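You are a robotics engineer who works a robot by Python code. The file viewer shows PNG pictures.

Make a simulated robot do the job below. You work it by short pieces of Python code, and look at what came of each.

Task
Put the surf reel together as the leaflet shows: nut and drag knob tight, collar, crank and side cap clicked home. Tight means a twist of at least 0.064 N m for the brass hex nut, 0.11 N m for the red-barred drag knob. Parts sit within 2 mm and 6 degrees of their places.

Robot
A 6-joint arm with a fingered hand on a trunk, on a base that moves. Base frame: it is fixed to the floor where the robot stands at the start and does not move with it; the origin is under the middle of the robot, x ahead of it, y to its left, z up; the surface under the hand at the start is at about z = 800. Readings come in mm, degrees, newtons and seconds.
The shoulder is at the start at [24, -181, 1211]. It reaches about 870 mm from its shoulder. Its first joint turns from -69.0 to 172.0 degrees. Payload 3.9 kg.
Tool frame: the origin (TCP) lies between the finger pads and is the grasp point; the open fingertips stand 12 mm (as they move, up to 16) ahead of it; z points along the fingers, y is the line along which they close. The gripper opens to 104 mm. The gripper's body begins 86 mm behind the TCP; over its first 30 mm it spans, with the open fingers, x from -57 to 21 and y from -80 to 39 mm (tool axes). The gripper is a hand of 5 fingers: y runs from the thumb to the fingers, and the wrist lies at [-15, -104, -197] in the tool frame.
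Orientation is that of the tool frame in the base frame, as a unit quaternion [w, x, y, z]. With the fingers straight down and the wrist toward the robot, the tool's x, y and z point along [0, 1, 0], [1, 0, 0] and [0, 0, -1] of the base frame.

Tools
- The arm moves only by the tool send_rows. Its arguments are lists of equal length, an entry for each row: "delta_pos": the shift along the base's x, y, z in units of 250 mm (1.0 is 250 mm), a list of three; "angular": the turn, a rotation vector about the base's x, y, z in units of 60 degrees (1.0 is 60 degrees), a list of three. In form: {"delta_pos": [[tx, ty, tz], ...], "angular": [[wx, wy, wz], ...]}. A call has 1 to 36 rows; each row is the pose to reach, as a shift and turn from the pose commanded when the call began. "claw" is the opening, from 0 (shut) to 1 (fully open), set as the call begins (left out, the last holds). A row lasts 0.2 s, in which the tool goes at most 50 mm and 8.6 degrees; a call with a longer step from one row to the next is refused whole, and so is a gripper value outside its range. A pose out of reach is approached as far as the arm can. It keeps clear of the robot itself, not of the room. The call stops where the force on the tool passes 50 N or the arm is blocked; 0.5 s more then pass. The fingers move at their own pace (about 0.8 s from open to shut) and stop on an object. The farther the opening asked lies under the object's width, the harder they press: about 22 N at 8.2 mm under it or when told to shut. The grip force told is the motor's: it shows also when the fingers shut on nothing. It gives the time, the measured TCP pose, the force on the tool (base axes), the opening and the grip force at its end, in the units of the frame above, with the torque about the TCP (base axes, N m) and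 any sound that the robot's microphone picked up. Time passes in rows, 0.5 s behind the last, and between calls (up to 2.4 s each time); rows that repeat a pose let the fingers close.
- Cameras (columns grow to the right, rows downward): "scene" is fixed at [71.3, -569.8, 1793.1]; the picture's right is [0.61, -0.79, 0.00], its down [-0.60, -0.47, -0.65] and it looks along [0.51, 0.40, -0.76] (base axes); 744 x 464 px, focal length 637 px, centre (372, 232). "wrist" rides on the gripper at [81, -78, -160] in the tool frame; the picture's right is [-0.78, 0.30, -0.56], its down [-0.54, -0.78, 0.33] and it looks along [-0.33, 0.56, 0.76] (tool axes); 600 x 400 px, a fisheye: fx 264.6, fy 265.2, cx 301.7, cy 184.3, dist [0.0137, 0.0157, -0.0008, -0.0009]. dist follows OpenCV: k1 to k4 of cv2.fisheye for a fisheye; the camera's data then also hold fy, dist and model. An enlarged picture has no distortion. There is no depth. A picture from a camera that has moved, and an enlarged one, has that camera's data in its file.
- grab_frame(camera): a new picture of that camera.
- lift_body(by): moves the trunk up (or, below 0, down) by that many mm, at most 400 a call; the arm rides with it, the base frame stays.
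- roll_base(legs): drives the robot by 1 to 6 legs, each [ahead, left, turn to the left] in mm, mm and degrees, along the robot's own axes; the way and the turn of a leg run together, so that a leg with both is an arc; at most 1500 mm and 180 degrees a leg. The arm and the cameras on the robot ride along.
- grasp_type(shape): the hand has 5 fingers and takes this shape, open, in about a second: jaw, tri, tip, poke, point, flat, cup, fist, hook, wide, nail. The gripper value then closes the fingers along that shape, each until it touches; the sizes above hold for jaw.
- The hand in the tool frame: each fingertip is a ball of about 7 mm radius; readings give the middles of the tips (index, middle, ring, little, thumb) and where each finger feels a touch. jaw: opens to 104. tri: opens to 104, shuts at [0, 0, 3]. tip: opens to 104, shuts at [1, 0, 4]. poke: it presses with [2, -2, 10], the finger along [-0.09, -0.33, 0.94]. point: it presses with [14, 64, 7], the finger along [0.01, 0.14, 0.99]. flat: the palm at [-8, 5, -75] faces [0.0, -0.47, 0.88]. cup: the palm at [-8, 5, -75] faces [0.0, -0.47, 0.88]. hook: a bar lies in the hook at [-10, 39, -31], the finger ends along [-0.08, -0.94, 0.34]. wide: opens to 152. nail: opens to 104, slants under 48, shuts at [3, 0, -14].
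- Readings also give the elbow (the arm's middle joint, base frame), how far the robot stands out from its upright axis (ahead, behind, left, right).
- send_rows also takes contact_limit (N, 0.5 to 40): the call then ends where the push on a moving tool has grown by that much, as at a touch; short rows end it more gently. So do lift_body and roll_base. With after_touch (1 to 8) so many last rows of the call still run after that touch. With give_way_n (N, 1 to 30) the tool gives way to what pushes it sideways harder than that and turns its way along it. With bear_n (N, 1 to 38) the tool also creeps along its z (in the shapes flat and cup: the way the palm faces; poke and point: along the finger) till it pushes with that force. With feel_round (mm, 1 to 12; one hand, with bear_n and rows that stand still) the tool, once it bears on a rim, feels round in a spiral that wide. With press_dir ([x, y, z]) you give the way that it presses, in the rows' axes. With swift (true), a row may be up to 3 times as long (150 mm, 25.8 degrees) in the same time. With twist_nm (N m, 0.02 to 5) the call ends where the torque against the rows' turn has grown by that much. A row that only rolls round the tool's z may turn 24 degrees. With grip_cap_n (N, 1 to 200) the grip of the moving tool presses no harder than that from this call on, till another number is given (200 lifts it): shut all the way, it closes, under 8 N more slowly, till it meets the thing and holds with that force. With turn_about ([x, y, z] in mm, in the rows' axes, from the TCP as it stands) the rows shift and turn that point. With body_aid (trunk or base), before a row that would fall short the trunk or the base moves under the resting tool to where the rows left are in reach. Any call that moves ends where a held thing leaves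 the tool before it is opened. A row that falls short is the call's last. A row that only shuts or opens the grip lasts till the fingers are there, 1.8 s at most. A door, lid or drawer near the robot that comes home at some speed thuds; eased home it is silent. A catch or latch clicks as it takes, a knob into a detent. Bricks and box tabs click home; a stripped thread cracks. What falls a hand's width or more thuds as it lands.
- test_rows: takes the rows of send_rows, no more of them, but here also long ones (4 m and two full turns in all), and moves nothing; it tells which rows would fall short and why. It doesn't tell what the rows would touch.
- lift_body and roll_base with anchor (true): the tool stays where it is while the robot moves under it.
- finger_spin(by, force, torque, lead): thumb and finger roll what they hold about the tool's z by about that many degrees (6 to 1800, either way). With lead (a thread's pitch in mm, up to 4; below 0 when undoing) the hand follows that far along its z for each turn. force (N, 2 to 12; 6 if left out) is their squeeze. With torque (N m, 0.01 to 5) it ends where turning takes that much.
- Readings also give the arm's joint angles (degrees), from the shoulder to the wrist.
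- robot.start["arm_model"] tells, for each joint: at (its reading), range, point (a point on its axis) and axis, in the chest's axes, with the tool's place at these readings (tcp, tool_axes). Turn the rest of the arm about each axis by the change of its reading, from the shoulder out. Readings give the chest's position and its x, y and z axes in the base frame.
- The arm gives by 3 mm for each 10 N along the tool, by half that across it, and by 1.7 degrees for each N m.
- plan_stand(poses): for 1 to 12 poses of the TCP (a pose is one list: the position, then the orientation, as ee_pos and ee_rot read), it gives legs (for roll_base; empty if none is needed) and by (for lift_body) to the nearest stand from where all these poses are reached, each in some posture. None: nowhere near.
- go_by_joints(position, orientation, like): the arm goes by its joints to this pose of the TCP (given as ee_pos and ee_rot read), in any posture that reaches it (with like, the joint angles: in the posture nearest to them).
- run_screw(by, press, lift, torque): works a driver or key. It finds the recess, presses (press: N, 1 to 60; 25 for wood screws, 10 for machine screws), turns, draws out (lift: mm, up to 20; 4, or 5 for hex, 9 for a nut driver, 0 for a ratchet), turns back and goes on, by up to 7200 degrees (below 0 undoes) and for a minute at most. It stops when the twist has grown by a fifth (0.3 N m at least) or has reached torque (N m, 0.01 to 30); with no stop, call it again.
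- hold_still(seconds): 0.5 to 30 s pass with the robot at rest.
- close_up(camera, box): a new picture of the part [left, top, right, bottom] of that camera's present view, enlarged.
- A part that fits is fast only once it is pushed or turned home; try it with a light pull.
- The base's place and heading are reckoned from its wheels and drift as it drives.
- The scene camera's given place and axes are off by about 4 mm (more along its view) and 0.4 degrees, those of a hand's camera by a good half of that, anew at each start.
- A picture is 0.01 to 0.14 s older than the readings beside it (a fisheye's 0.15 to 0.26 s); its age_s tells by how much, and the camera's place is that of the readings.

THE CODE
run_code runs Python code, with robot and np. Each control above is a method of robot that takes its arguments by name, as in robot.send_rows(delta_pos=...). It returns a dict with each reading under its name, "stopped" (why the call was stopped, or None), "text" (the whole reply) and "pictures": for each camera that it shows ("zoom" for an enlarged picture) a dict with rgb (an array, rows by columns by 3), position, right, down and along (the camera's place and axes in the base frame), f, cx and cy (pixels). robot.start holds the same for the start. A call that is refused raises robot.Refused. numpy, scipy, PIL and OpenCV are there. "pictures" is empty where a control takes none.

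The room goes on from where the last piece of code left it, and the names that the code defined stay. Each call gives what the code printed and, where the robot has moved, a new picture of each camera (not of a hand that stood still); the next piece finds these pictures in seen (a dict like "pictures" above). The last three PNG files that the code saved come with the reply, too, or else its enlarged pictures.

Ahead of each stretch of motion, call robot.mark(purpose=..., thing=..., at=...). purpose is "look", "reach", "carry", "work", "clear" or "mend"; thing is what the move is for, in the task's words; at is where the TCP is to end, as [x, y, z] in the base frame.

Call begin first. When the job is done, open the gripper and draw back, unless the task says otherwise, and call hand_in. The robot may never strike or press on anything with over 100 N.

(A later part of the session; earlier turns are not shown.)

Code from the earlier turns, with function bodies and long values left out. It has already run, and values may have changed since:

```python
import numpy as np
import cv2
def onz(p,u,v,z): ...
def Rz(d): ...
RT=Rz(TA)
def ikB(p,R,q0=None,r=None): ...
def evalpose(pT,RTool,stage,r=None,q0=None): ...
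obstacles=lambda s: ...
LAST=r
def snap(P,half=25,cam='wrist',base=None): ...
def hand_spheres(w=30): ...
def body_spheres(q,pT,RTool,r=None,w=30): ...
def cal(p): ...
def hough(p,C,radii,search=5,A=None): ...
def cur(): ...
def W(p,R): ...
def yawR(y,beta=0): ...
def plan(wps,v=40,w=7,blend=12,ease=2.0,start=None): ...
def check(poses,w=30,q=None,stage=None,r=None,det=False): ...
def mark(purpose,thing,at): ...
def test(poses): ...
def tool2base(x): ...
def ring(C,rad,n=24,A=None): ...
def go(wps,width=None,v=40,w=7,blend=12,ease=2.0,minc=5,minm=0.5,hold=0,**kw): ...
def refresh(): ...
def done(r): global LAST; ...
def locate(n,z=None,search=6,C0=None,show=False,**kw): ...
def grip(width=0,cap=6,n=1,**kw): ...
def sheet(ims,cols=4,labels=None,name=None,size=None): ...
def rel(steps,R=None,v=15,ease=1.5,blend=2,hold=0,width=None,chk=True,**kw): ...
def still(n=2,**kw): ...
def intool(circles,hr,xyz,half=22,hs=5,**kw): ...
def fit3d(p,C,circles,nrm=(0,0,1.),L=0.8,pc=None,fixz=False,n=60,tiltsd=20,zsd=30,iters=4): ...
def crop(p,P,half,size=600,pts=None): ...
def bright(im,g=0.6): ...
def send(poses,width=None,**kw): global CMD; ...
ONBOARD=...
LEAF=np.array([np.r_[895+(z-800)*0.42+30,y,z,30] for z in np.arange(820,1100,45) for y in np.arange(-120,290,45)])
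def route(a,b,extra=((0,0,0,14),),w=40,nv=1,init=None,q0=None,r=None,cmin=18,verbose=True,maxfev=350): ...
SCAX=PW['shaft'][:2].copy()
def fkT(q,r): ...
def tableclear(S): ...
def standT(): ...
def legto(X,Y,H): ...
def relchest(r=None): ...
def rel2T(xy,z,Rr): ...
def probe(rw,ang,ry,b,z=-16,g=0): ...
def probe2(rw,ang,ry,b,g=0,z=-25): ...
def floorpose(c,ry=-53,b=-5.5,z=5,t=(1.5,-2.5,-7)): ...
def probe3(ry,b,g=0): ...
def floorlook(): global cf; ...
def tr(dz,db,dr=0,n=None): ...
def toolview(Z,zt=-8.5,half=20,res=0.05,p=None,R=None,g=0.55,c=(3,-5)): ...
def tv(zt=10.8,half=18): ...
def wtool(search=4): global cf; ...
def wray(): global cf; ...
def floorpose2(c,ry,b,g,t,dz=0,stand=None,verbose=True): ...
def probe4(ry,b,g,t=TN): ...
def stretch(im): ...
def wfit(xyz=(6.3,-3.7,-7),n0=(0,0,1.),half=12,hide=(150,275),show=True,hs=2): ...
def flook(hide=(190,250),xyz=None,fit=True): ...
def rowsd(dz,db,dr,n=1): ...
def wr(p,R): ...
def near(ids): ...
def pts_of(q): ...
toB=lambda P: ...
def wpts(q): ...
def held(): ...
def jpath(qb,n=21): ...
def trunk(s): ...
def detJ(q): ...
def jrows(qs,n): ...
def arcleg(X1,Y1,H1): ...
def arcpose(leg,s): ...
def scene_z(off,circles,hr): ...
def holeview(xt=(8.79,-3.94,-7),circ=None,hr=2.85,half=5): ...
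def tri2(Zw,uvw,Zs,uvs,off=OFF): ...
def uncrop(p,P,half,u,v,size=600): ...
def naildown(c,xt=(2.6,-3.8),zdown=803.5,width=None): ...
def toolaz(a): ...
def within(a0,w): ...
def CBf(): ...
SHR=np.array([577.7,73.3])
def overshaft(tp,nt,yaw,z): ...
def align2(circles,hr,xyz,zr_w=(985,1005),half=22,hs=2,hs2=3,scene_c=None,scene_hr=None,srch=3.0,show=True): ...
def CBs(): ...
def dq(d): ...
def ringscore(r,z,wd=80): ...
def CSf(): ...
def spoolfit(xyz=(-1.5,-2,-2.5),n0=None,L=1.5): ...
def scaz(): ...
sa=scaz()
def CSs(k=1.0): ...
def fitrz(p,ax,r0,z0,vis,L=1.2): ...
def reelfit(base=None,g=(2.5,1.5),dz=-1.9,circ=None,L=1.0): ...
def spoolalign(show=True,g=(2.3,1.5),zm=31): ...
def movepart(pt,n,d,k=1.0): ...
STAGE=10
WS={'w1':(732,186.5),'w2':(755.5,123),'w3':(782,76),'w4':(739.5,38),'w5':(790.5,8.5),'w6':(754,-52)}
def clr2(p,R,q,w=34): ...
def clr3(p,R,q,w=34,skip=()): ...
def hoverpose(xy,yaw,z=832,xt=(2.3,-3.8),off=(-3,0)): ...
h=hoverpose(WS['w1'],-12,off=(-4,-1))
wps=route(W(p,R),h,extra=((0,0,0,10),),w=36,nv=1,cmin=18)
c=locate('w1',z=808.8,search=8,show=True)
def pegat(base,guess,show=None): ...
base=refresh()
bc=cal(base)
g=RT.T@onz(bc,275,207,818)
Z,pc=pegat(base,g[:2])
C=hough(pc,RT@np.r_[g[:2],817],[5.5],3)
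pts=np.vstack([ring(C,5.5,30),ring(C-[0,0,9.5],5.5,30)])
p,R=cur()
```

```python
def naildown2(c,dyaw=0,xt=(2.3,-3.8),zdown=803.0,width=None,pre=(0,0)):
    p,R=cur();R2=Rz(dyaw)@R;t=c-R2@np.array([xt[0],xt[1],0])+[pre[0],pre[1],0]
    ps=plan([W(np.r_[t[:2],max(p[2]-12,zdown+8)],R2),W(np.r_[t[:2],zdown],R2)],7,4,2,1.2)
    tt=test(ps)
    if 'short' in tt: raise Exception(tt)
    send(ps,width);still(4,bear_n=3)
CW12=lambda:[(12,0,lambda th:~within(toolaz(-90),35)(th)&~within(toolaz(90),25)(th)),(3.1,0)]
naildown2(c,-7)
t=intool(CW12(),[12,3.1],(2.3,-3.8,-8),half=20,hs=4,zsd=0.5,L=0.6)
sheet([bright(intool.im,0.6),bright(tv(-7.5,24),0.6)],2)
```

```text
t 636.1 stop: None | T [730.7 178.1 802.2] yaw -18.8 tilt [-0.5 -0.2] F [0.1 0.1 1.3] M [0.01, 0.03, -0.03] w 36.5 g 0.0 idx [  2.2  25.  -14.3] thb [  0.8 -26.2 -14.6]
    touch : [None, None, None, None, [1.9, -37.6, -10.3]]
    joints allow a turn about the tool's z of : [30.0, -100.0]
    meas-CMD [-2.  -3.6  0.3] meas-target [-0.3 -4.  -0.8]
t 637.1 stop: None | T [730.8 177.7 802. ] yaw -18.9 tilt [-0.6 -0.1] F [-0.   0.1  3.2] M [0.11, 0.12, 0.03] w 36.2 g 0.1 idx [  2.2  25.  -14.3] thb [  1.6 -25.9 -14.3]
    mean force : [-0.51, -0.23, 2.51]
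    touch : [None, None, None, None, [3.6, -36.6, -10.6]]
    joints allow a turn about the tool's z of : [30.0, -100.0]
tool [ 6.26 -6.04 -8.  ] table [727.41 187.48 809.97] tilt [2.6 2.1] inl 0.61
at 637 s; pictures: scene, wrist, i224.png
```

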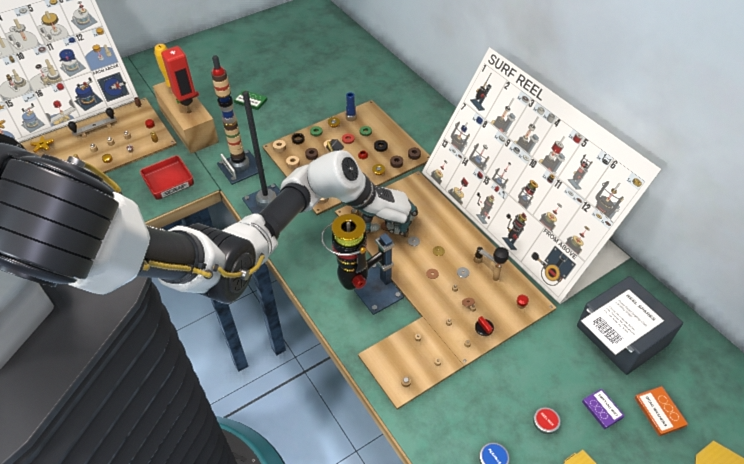

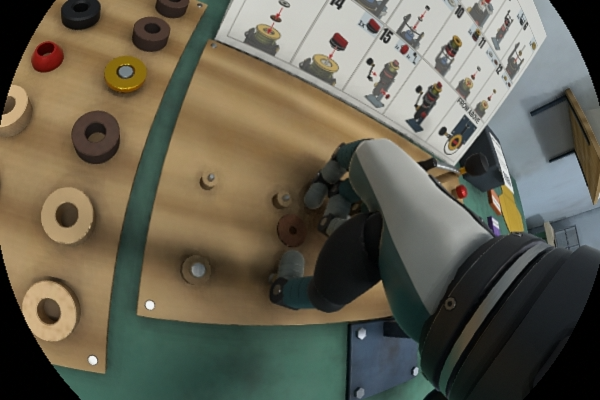

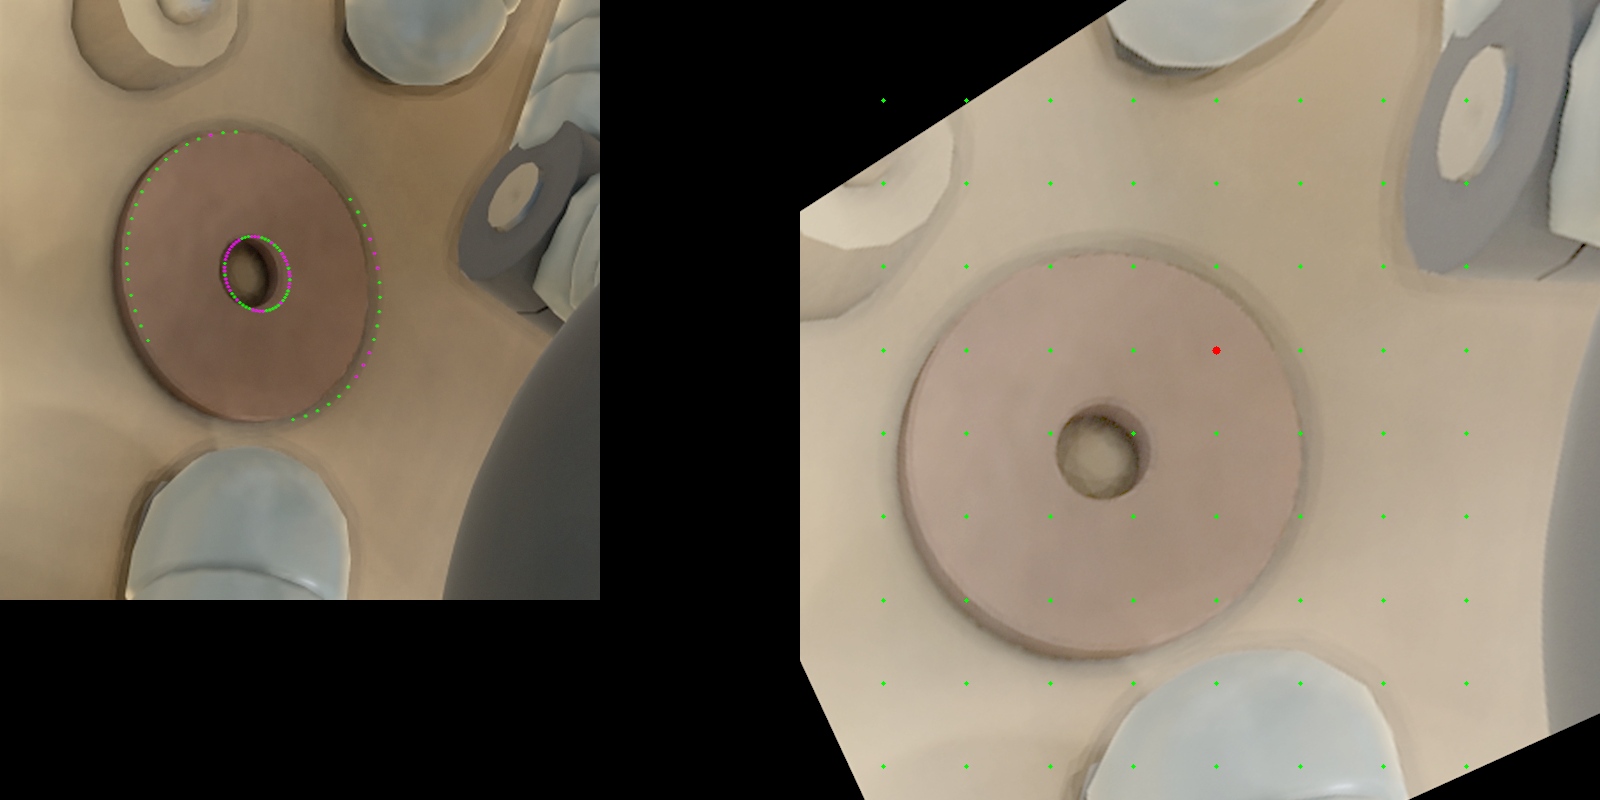

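```python
for z in (808,812,815): print(z,(RT.T@onz(bc,259,276,z)).round(1),(RT.T@onz(bc,194,256,z+5)).round(1))
sheet([cv2.resize(base['rgb'][220:320,170:320],None,fx=6,fy=6,interpolation=cv2.INTER_CUBIC)],1)
for y in (-35,-40,-45):
    R_=yawR(y);p_=np.r_[728,186,801]-R_@[2.3,-3.8,0];m,c_,q,cc=evalpose(p_,R_,10);print(y,m,clr3(p_,R_,q)[:2])
```

```text
808 [692.6 196.7 808. ] [692.8 249.  813. ]
812 [692.  198.4 812. ] [692.3 249.6 817. ]
815 [691.6 199.8 815. ] [691.9 250.2 820. ]
-35 11.821896224909214 [('post', (np.float64(52.84899547961807), np.int64(10))), ('rotor', (np.float64(61.702571934015296), np.int64(41)))]
-40 12.244064768367812 [('post', (np.float64(52.44327396605645), np.int64(10))), ('rotor', (np.float64(65.60455153476957), np.int64(40)))]
-45 12.881782401615782 [('post', (np.float64(50.50185464585631), np.int64(11))), ('rod', (np.float64(65.63389197905303), np.int64(47)))]
at 637 s; pictures: i225.png
```

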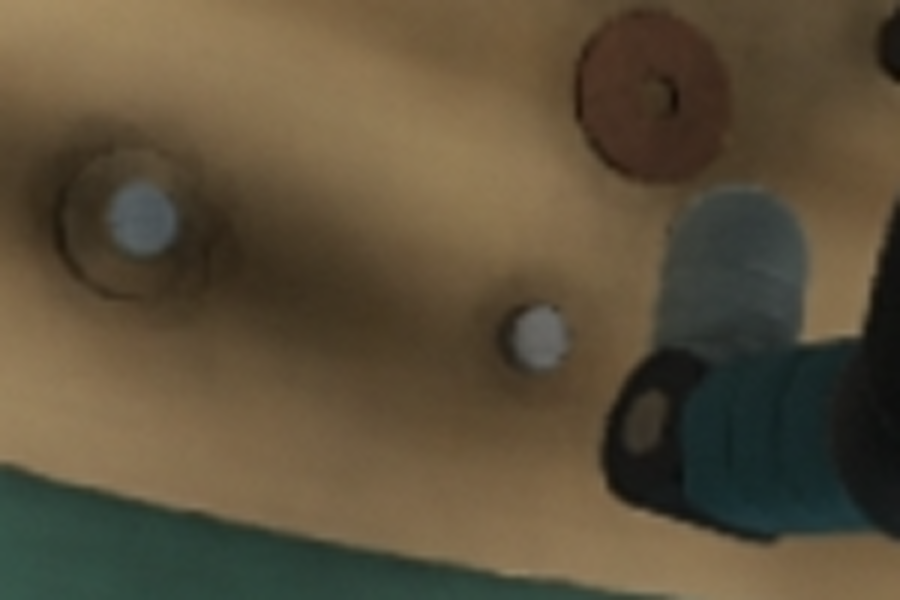

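```python
p,R=cur();cw=p+R@np.array([6.7,-6.1,0])
def atpart(cw,R2,z,xt=(2.3,-3.8)): 
    t=np.r_[cw[:2],0]-R2@np.array([xt[0],xt[1],0]);return W(np.r_[t[:2],z],R2)
r=go([W(p+[0,0,7],R),atpart(cw,yawR(-43),811),atpart(cw,yawR(-43),804.5)],v=8,w=7,blend=3,ease=1.2,hold=1)
def wfit(xyz,hs=4,half=20,zsd=0.5,L=0.45):
    return intool([(12,0,lambda th:~within(toolaz(-90),35)(th)&~within(toolaz(90),25)(th)),(3.0,0,within(toolaz(-45),95))],[12,3.0],xyz,half=half,hs=hs,zsd=zsd,L=L,tiltsd=wfit.ts)
wfit.ts=1
p,R=cur();t=wfit((2.3,-3.8,p[2]-809.5))
sheet([bright(intool.im,0.6),bright(tv(t[2],24),0.6)],2)
```

```text
check: rows 8 margin 11 clearance 46 ('rotor', 41) step 7 q [ 38.  -2.   0.  30. -42. -66.  96.]
t 638.8 stop: None | T [729.2 185.3 802.7] yaw -43.2 tilt [ 0.3 -0.1] F [ 0.2 -0.3  0.3] M [-0.04, 0.0, 0.05] w 36.4 g 0.1 idx [  2.2  25.  -14.3] thb [  1.6 -25.9 -14.3]
    joints allow a turn about the tool's z of : [10.0, -130.0]
    meas-CMD [-1.1 -0.4 -1.7] meas-target [ 0.6  1.7 -1.8]
tool [ 4.29 -3.81 -6.79] table [728.87 189.67 810.13] tilt [ 0.6 -0.6] inl 0.92
at 639 s; pictures: scene, wrist, i226.png
```

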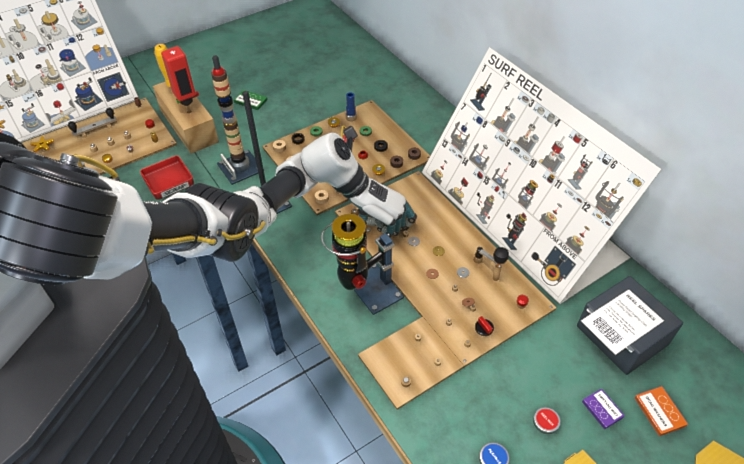

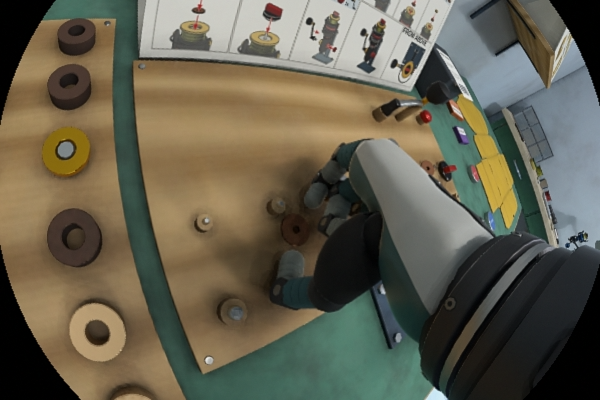

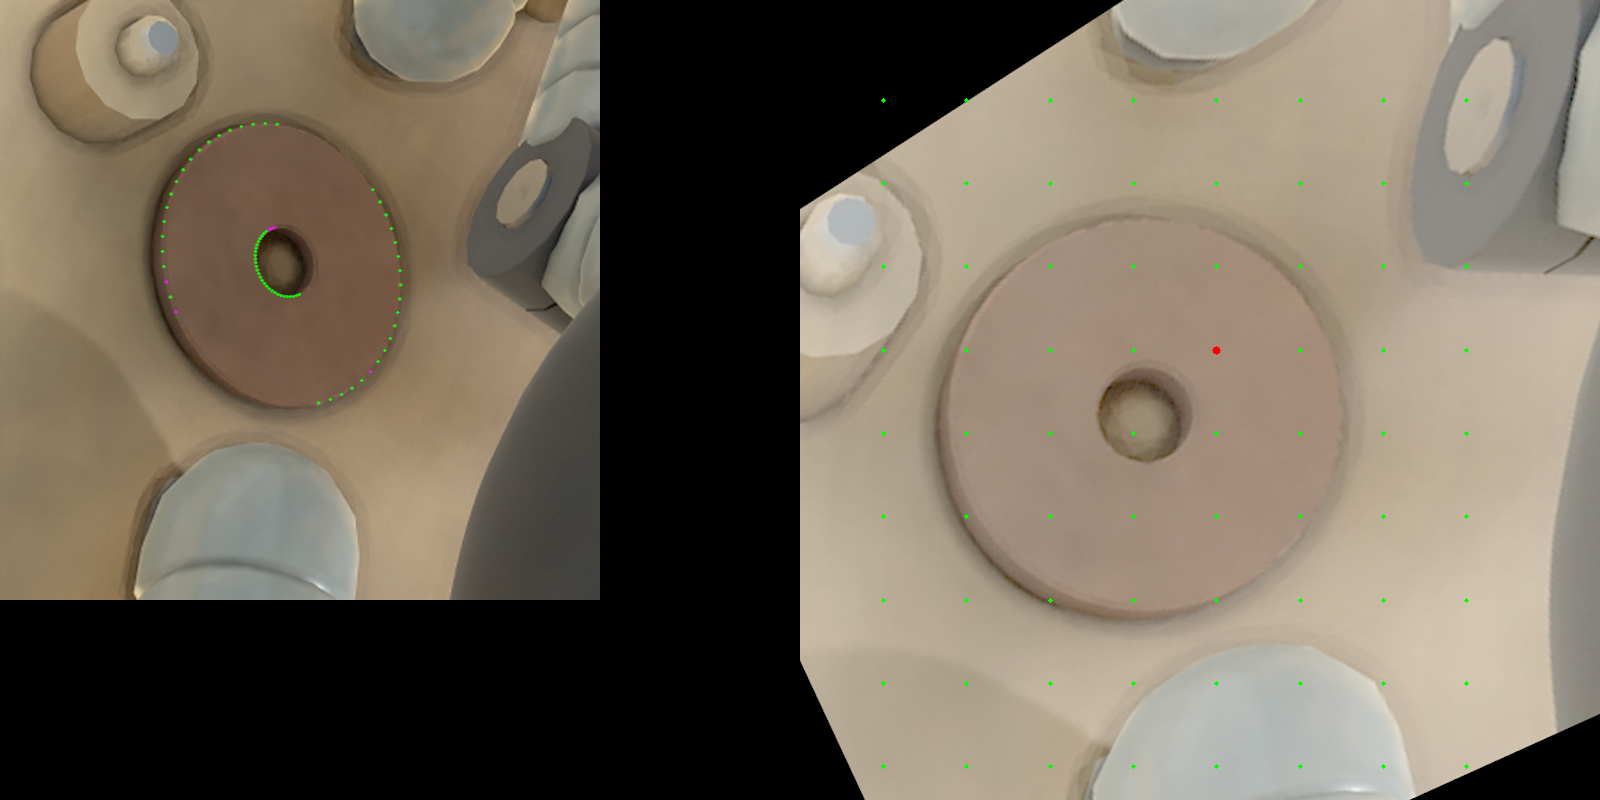

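```python
p,R=cur();e=R@np.array([2.0,0,0]);e[2]=0
r=rel([e],v=2,ease=0.5);r=still(4,bear_n=3)
t=wfit((2.3,-3.8,-8.2))
sheet([bright(intool.im,0.6),bright(tv(t[2],24),0.6)],2)
```

```text
t 639.4 stop: None | T [730.7 186.  802.7] yaw -43.1 tilt [ 0.3 -0.2] F [0.5 0.5 0.2] M [-0.01, 0.01, 0.03] w 36.4 g 0.1 idx [  2.2  25.  -14.3] thb [  1.6 -25.9 -14.3]
    joints allow a turn about the tool's z of : [10.0, -130.0]
    meas-CMD [-1.1 -1.2 -1.7] meas-target [ 0.5  0.6 -0.6]
t 640.7 stop: None | T [730.6 184.3 801.2] yaw -43.1 tilt [ 0.5 -0.2] F [ 0.2 -0.3  3.8] M [0.0, -0.06, -0.03] w 35.9 g 0.0 idx [  2.2  24.  -13.4] thb [  1.6 -25.9 -14.3]
    mean force : [-0.29, -0.34, 2.19]
    touch : [[5.3, 21.9, -7.5], None, None, None, [-0.3, -26.7, -7.1]]
    joints allow a turn about the tool's z of : [10.0, -130.0]
tool [ 0.96 -3.64 -8.2 ] table [728.52 188.16 809.24] tilt [ 0.5 -0.3] inl 0.88
at 641 s; pictures: scene, wrist, i227.png
```

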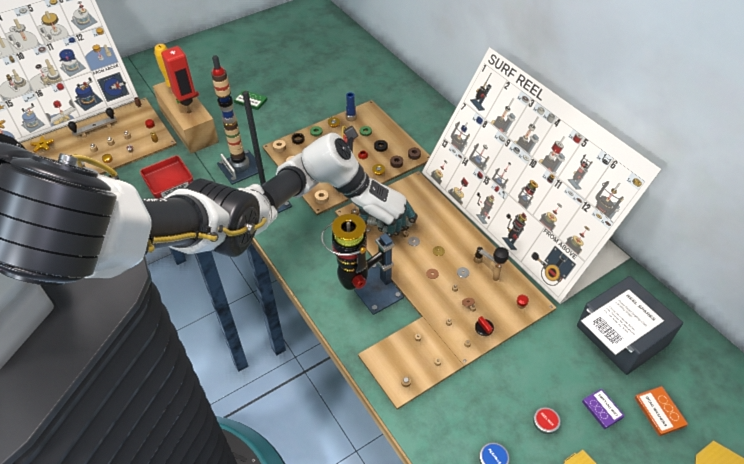

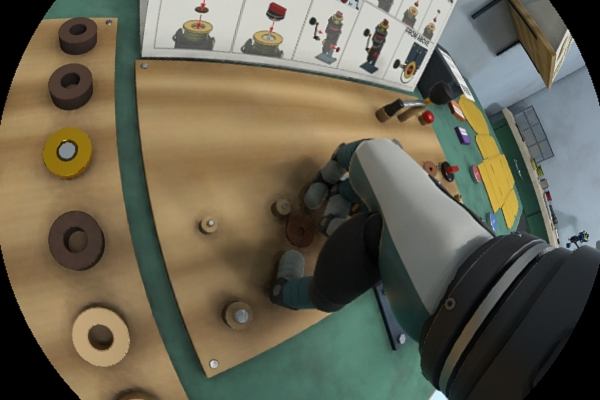

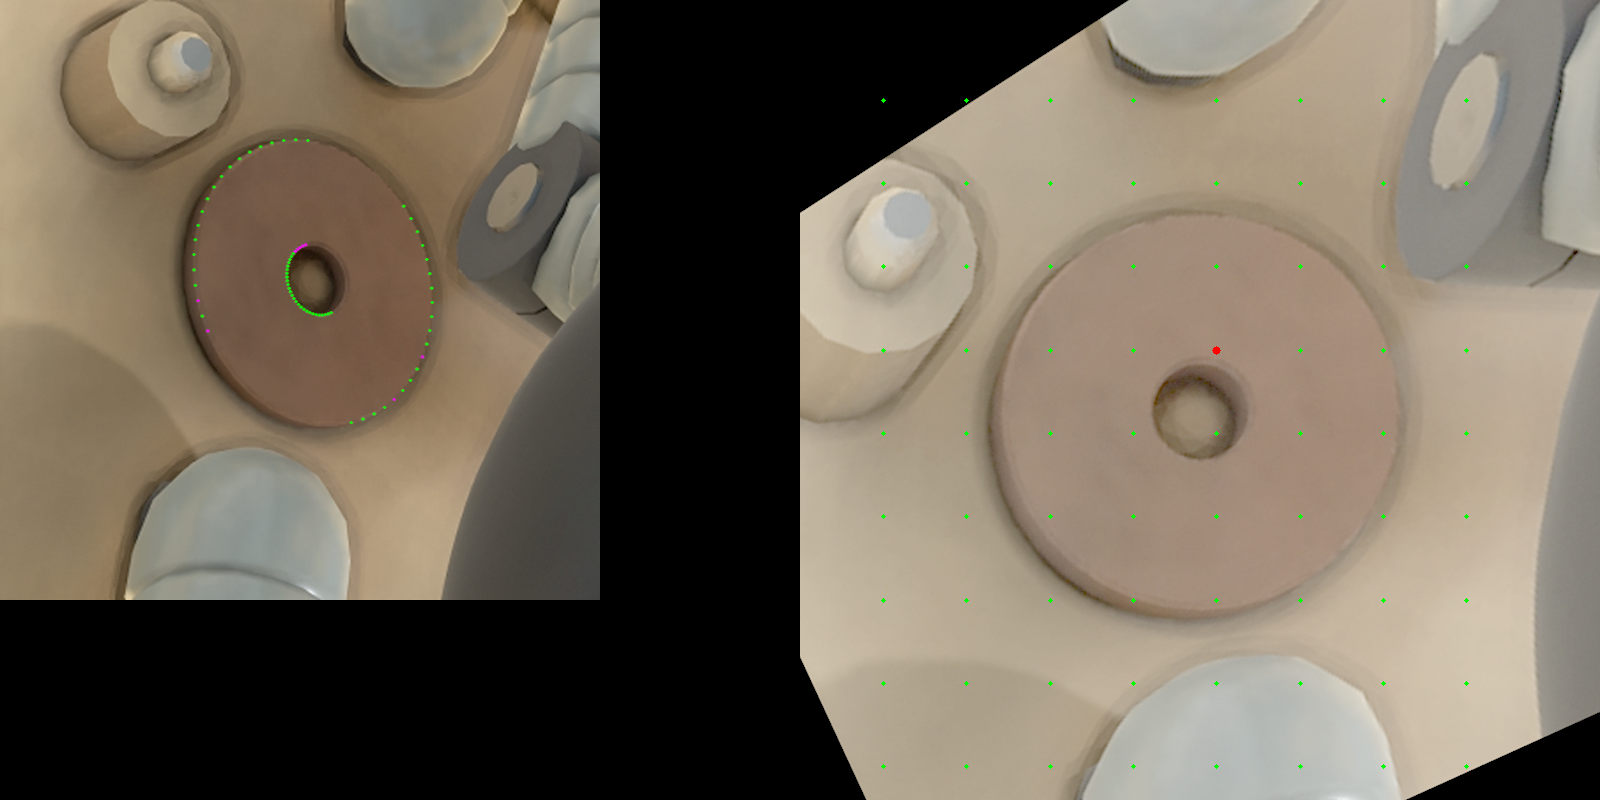

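```python
def nailshut(cap=3):
    r=grip(0,cap,2,bear_n=3)
    return r
r=nailshut(3)
p,R=cur();mark('carry','brown washer',np.r_[SHR,1017])
r=rel([[0,0,24]],v=8,ease=1,hold=1)
wfit.ts=20;t=wfit((2.3,-3.8,-8.5),hs=6,zsd=3)
sheet([bright(intool.im,0.6),bright(tv(t[2],24),0.6)],2)
```

```text
t 641.6 stop: None | T [730.3 184.6 801.2] yaw -43.1 tilt [ 0.5 -0.1] F [ 0.  -0.3  2.7] M [0.02, -0.01, 0.02] w 19.1 g 0.1 idx [  3.   15.1 -14.5] thb [  1.6 -19.2 -14.6]
    mean force : [0.0, -0.73, 3.22]
    touch : [[5.4, 10.5, -7.2], None, None, None, [2.2, -18.6, -7.1]]
    joints allow a turn about the tool's z of : [0.0, -130.0]
t 643.1 stop: None | T [729.4 183.9 822. ] yaw -43.1 tilt [ 0.4 -0.2] F [-0.9 -0.2 -0.4] M [0.0, -0.02, -0.03] w 17.0 g 3.8 idx [  3.   15.1 -14.5] thb [  2.1 -17.8 -15.1]
    touch : [[2.6, 8.8, -7.7], None, None, None, [3.1, -13.9, -7.9]]
    joints allow a turn about the tool's z of : [10.0, -130.0]
    meas-CMD [-2.3 -3.3 -6.4] meas-target [-0.9 -0.7 -3.2]
tool [ 5.35 -3.67 -4.17] table [728.6  192.45 829.64] tilt [1.  0.4] inl 0.69
at 643 s; pictures: scene, wrist, i228.png
```

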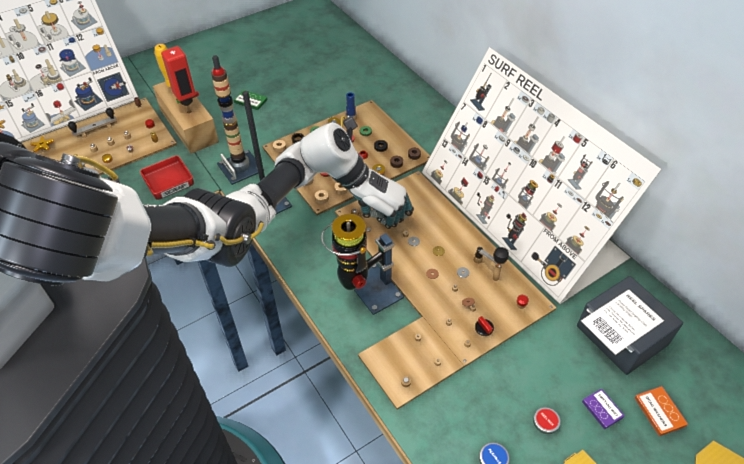

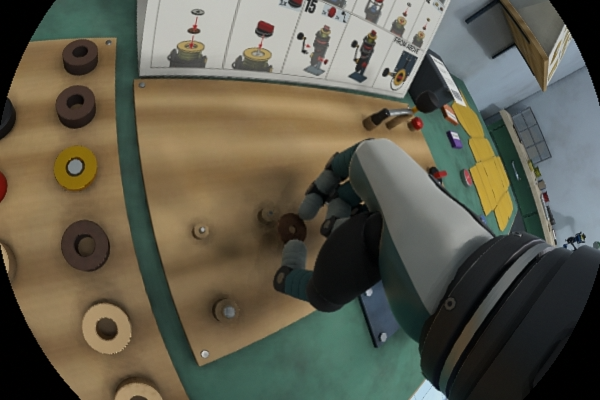

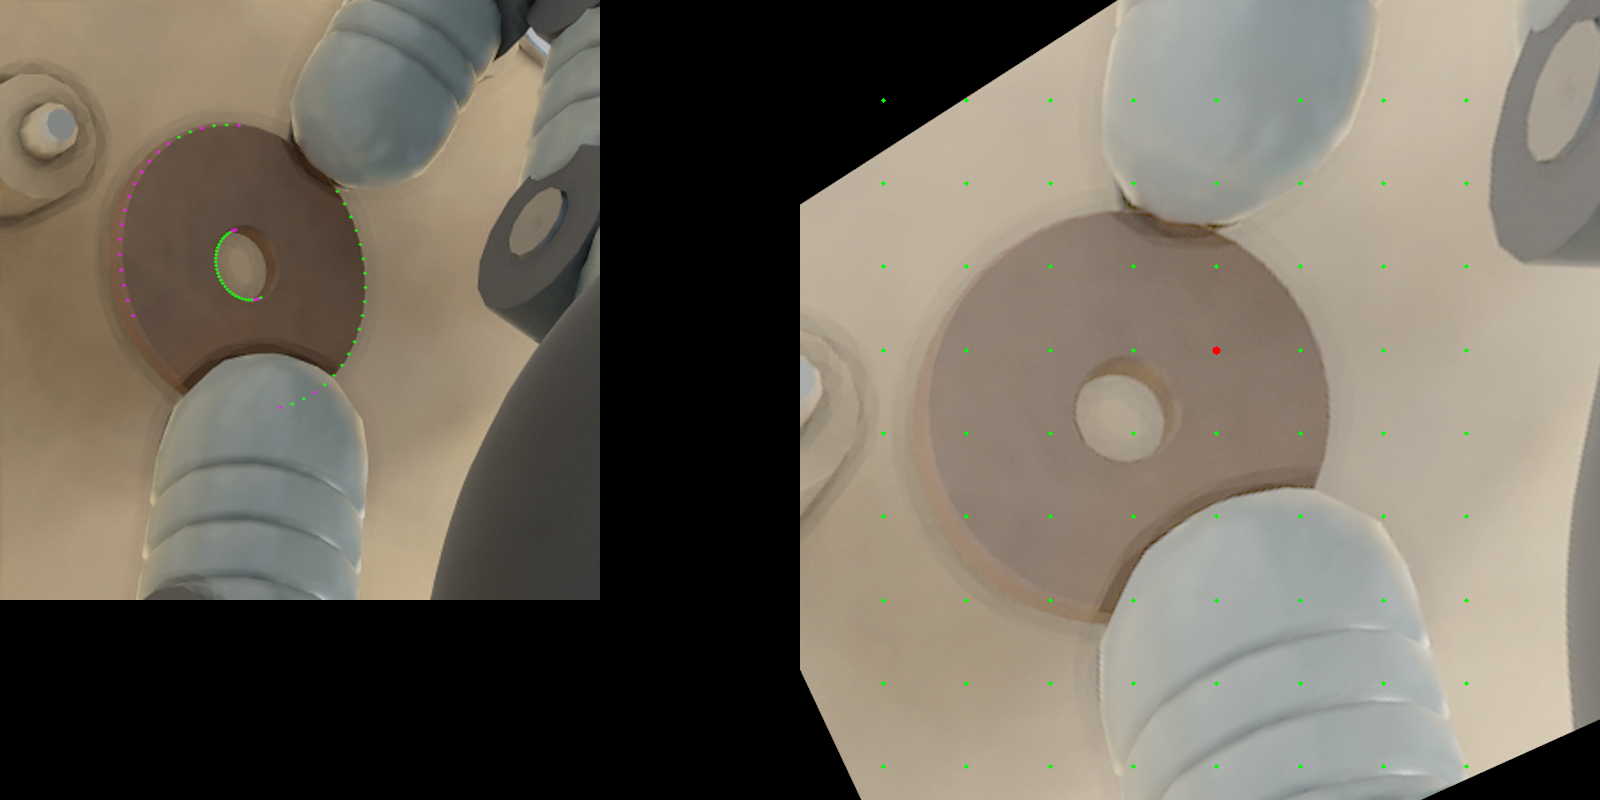

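```python
def CWd():
    return [(12,0,lambda th:~within(toolaz(-115),50)(th)&~within(toolaz(105),28)(th)&~within(toolaz(-30),60)(th)),(12,-0.0,within(toolaz(40),30)),(12,-1.5,within(toolaz(-25),40)),(3.0,0,within(toolaz(-45),85)),(3.0,-1.5,within(toolaz(135),60))]
t=intool(CWd(),[12,3.0],(7,-5.5,-8.4),half=18,hs=3,zsd=0.5,L=0.5,n=90);print(fit3d.scale)
sheet([bright(intool.im,0.6)],1)
```

```text
tool [ 7.45 -5.78 -8.4 ] table [728.49 195.42 833.87] tilt [ 1.5 -1. ] inl 0.92
0.9866114620288912
at 643 s; pictures: i229.png
```

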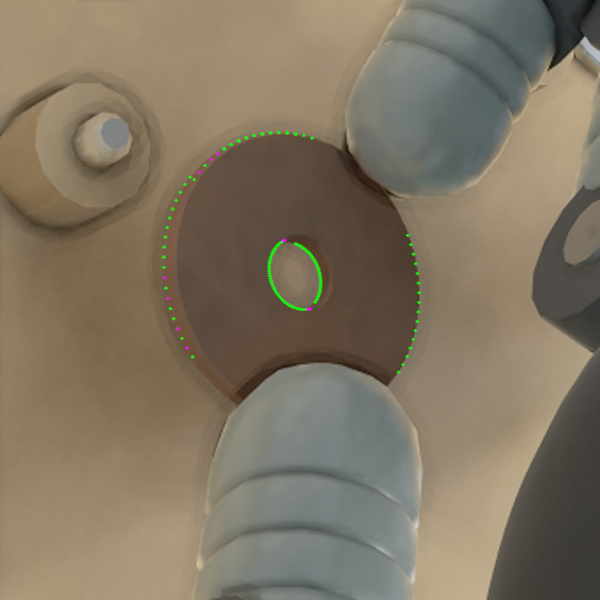

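```python
def toshaft(t,n,yaw=14,ztop=1027,pre=(0,0),nv=1,v=36):
    p,R=cur();nt=R.T@(RT.T@n);nt=nt*0.6+np.array([0,0,-0.4]);nt/=np.linalg.norm(nt)
    g=overshaft(t,nt,yaw,ztop);g=W(g[0]+[pre[0],pre[1],0],g[1]);g0=W(g[0]+[0,0,12],g[1])
    wps=route(W(p,R),g0,extra=((t[0],t[1],t[2],13),),w=20,nv=nv,cmin=15)
    ps=plan(wps,v=v,w=7,blend=25,ease=2.5);ps+=plan([g],start=g0,v=4,ease=1)[0:];ps+=[ps[-1]]
    m,c,j=check(ps,w=20);tt=test(ps)
    if 'short' in tt or m<0.5 or j>25: raise Exception(tt)
    for p_,R_ in ps:
        cc=p_+R_@t;d=np.hypot(*(cc[:2]-SHR))
        if d<70 and cc[2]<1024: raise Exception('low %s'%cc)
    return send(ps)
r=toshaft(t,intool.n)
Zc=snap(np.r_[SCAX,1020],30,'scene');Zw=snap(tool2base(t)-[0,0,6],24)
sheet([bright(Zw['rgb'],0.6),bright(crop(Zc,np.r_[SCAX,1022],25,600),0.7)],2)
```

```text
route [[587.0, 93.0, 1095.0, -5.0]] len 534 pen 40 margin 4 clear -9 q2max 25
check: rows 20 margin 4 clearance 16 ('spool', 27) step 13 q [ -8.  24.   0. 135.   5. -91.  34.]
t 647.9 stop: None | T [ 587.    67.3 1019.8] yaw 14.3 tilt [1.  0.5] F [-0.7  0.4 -0.5] M [0.0, 0.0, 0.01] w 17.0 g 3.0 idx [  3.   15.1 -14.5] thb [  2.1 -17.8 -15.1]
    touch : [[3.7, 8.6, -8.8], None, None, None, [3.6, -13.6, -7.9]]
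    joints allow a turn about the tool's z of : [70.0, -40.0]
    meas-CMD [-2.4 -1.4 -1.9] meas-target [ 1.7 -0.3  1.1]
at 648 s; pictures: scene, wrist, i230.png
```

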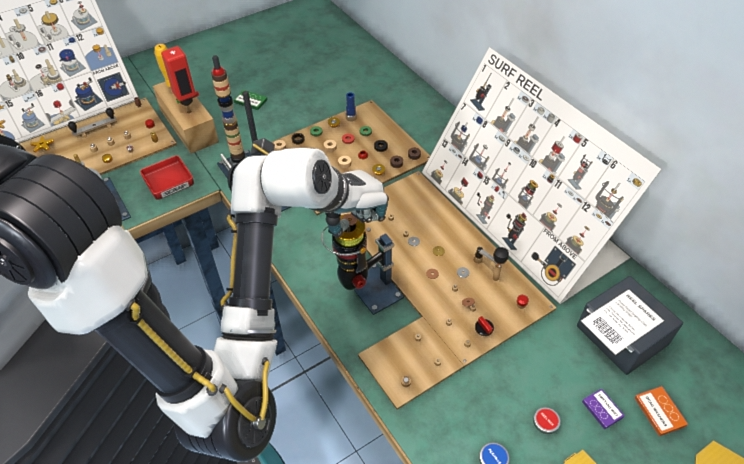

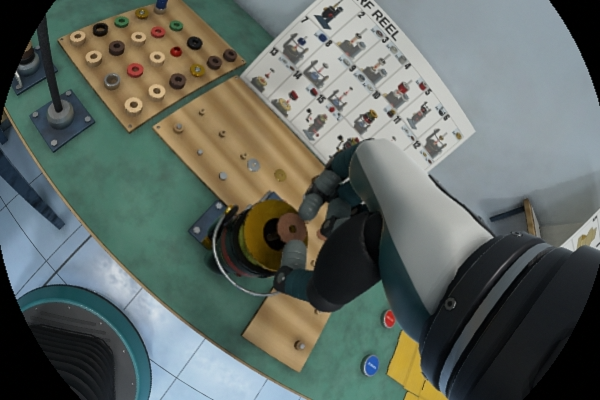

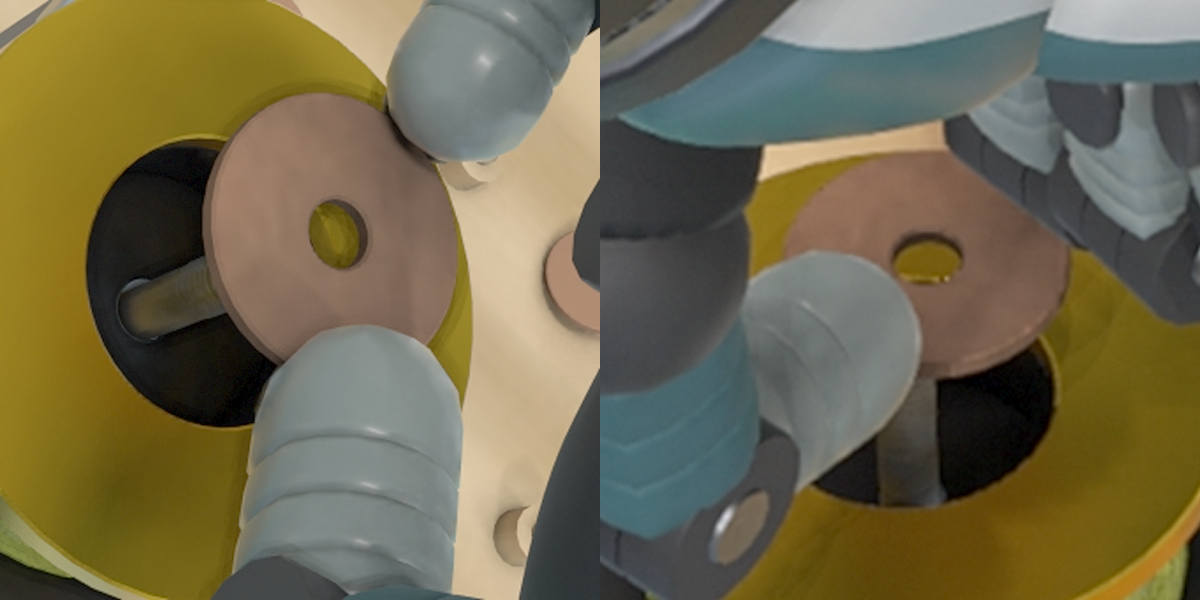

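```python
def CWs():
    return [(3.0,0,within(sa,100)),(3.0,0,within(sa+180,60)),(11.9,0,within(sa+55,30)),(11.9,-1.5,within(sa+25,25)),(11.9,0,within(sa+205,35))]
off=align2(CWd(),[12,3.0],t,zr_w=(999.5,1005.5),half=24,hs=2,hs2=3,scene_c=CWs(),scene_hr=[3.0,11.9],srch=3.0)
```

```text
part [ 580.78   74.03 1027.02] tilt [ 0.3 -0.4] inl 0.96 scale 0.992 tool [ 7.73 -5.79 -8.4 ]
  wrist lat 0.01 (r 2.45) scene lat -2.54 inl 0.92 part minus shaft [ 2.21 -1.24  0.  ] z by scene 1027.0 shaft [578.6  75.3]
at 648 s; pictures: i231.png
```

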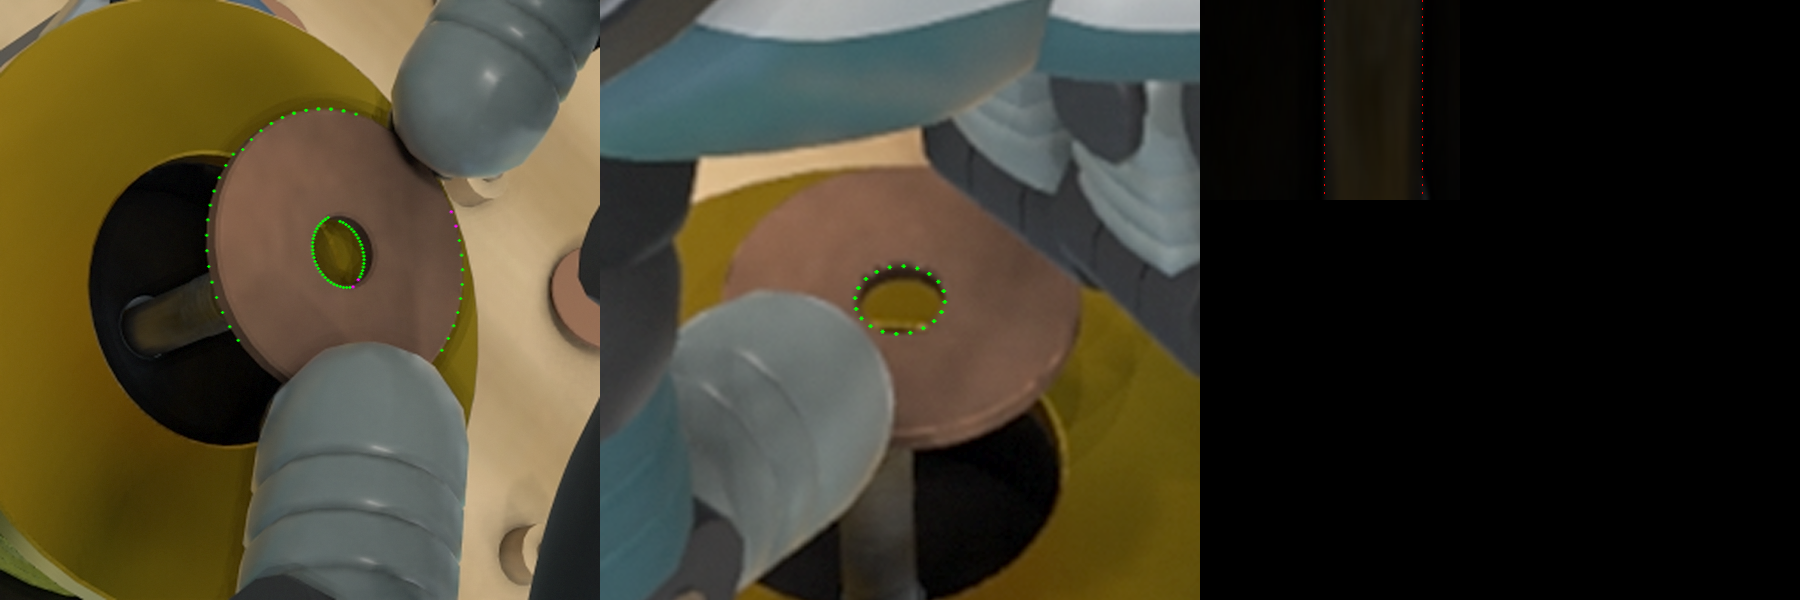

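```python
def dqs(d):
    p,R=cur();q0=np.array(LAST['joint angles'],float);qa=ikB(RT@p,RT@R,q0)[0];qb=ikB(RT@(p+np.array(d)*3),RT@R,qa)[0];return (qb-qa)/3
for d in ([0,0,-1],[1,0,0],[0,1,0]): print(d,dqs(d).round(3))
```

```text
[0, 0, -1] [-0.091 -0.094  0.    -0.113 -0.095  0.191 -0.057]
[1, 0, 0] [ 0.111  0.138  0.    -0.158  0.132  0.064  0.056]
[0, 1, 0] [ 0.247 -0.478  0.    -0.095 -0.291 -0.169 -0.388]
at 648 s; pictures: none, as the robot has not moved
```

```python
def minh(d):
    a=dq([0,0,-1]);b=dq([d[0],d[1],0])
    return max([0]+[-bb/aa for aa,bb in zip(a,b) if aa*bb<0 and abs(aa)>0.02]),(b/a).round(1)
print(minh(-off))
def walign(t,hs=1.5):
    return align2(CWd(),[12,3.0],t,zr_w=(999.5,1004.5),half=24,hs=hs,hs2=3,scene_c=CWs(),scene_hr=[3.0,11.9],srch=3.0)
r=rel([[-off[0],-off[1],-3.5]],v=2,ease=0.6,hold=1)
t=align2.t;off=walign(t)
```

```text
(np.float64(1.8143031302088792), array([-0.7, 10.2, -1.8,  7.5, -1.6, 12.1]))
t 648.6 stop: None | T [ 585.7   67.3 1015.3] yaw 14.3 tilt [1.  0.4] F [0.2 0.7 0.4] M [-0.01, -0.02, 0.0] w 17.1 g 2.9 idx [  3.   15.1 -14.5] thb [  2.1 -17.8 -15.1]
    touch : [[3.1, 8.8, -8.5], None, None, None, [3.9, -12.9, -7.4]]
    joints allow a turn about the tool's z of : [70.0, -70.0]
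    meas-CMD [-1.4 -2.7 -2.9] meas-target [-0.5 -2.   0.1]
part [ 578.54   74.51 1024.07] tilt [0.1 0.2] inl 0.97 scale 0.988 tool [ 7.76 -5.71 -8.4 ]
  wrist lat 0.61 (r 2.50) scene lat -0.85 inl 0.92 part minus shaft [1.04 0.12 0.  ] z by scene 1022.4 shaft [577.5  74.4]
at 649 s; pictures: scene, wrist, i232.png
```

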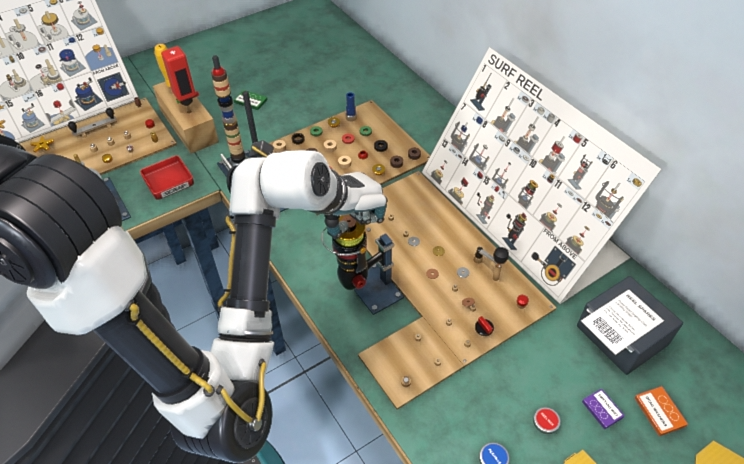

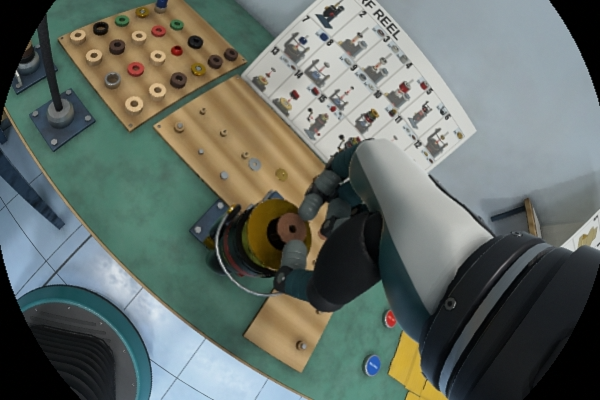

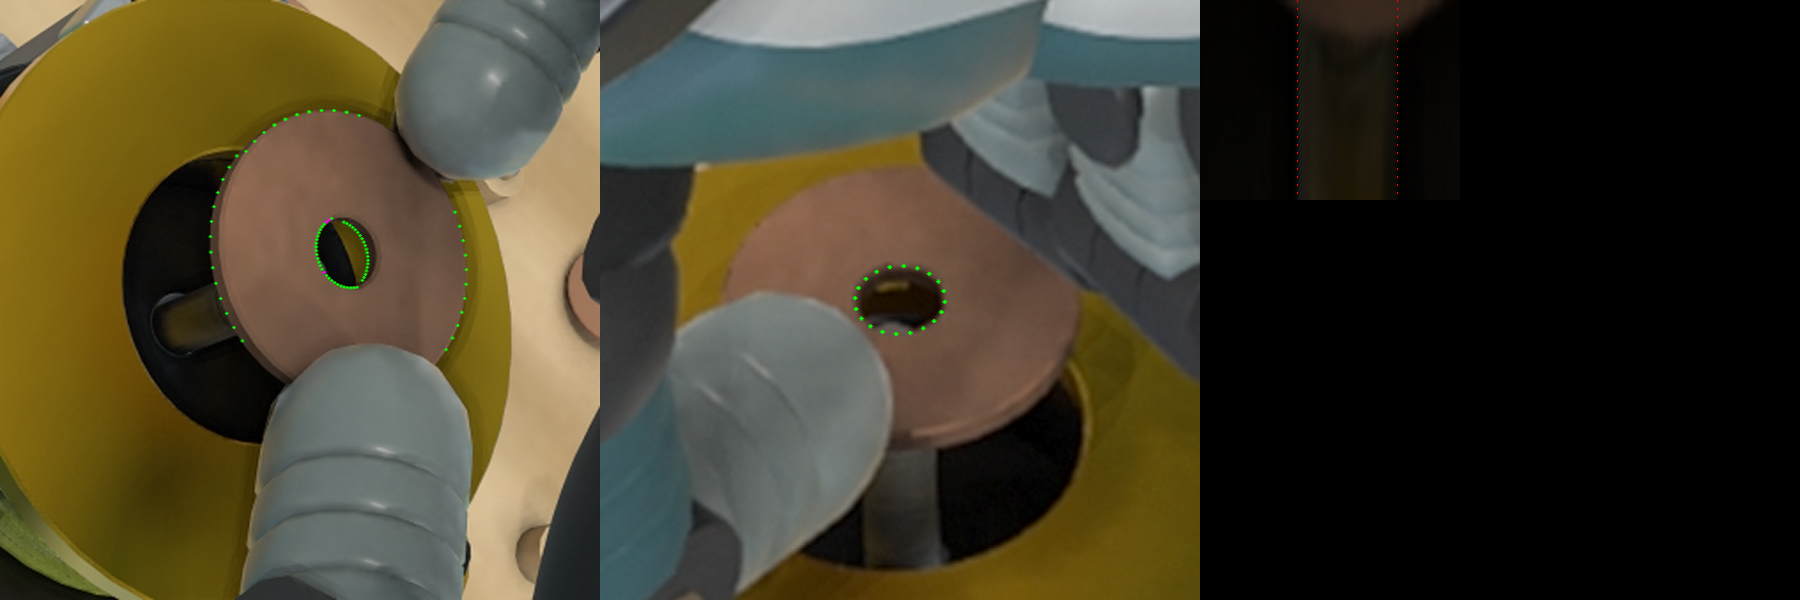

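```python
r=rel([[-0.9,-0.05,-1.4],[-0.9,-0.05,-3.0]],v=1.4,ease=0.5,blend=0.2,hold=1)
off=walign(align2.t)
```

```text
t 649.5 stop: None | T [ 584.6   67.  1010.8] yaw 14.3 tilt [1.  0.5] F [-0.   0.6 -0.9] M [0.01, 0.02, 0.02] w 17.0 g 3.0 idx [  3.   15.1 -14.5] thb [  2.1 -17.8 -15.1]
    touch : [[3.2, 9.5, -7.4], None, None, None, [4.5, -13.6, -8.9]]
    joints allow a turn about the tool's z of : [70.0, -70.0]
    meas-CMD [-1.7 -2.9 -4.4] meas-target [-0.6 -1.4 -2. ]
part [ 577.27   73.66 1020.81] tilt [ 0.7 -0.4] inl 0.89 scale 0.991 tool [ 7.73 -5.71 -8.4 ]
  wrist lat 2.17 (r 2.70) scene lat 0.02 inl 1.00 part minus shaft [1.03 1.91 0.  ] z by scene 1015.9 shaft [576.2  71.8]
at 650 s; pictures: scene, wrist, i233.png
```

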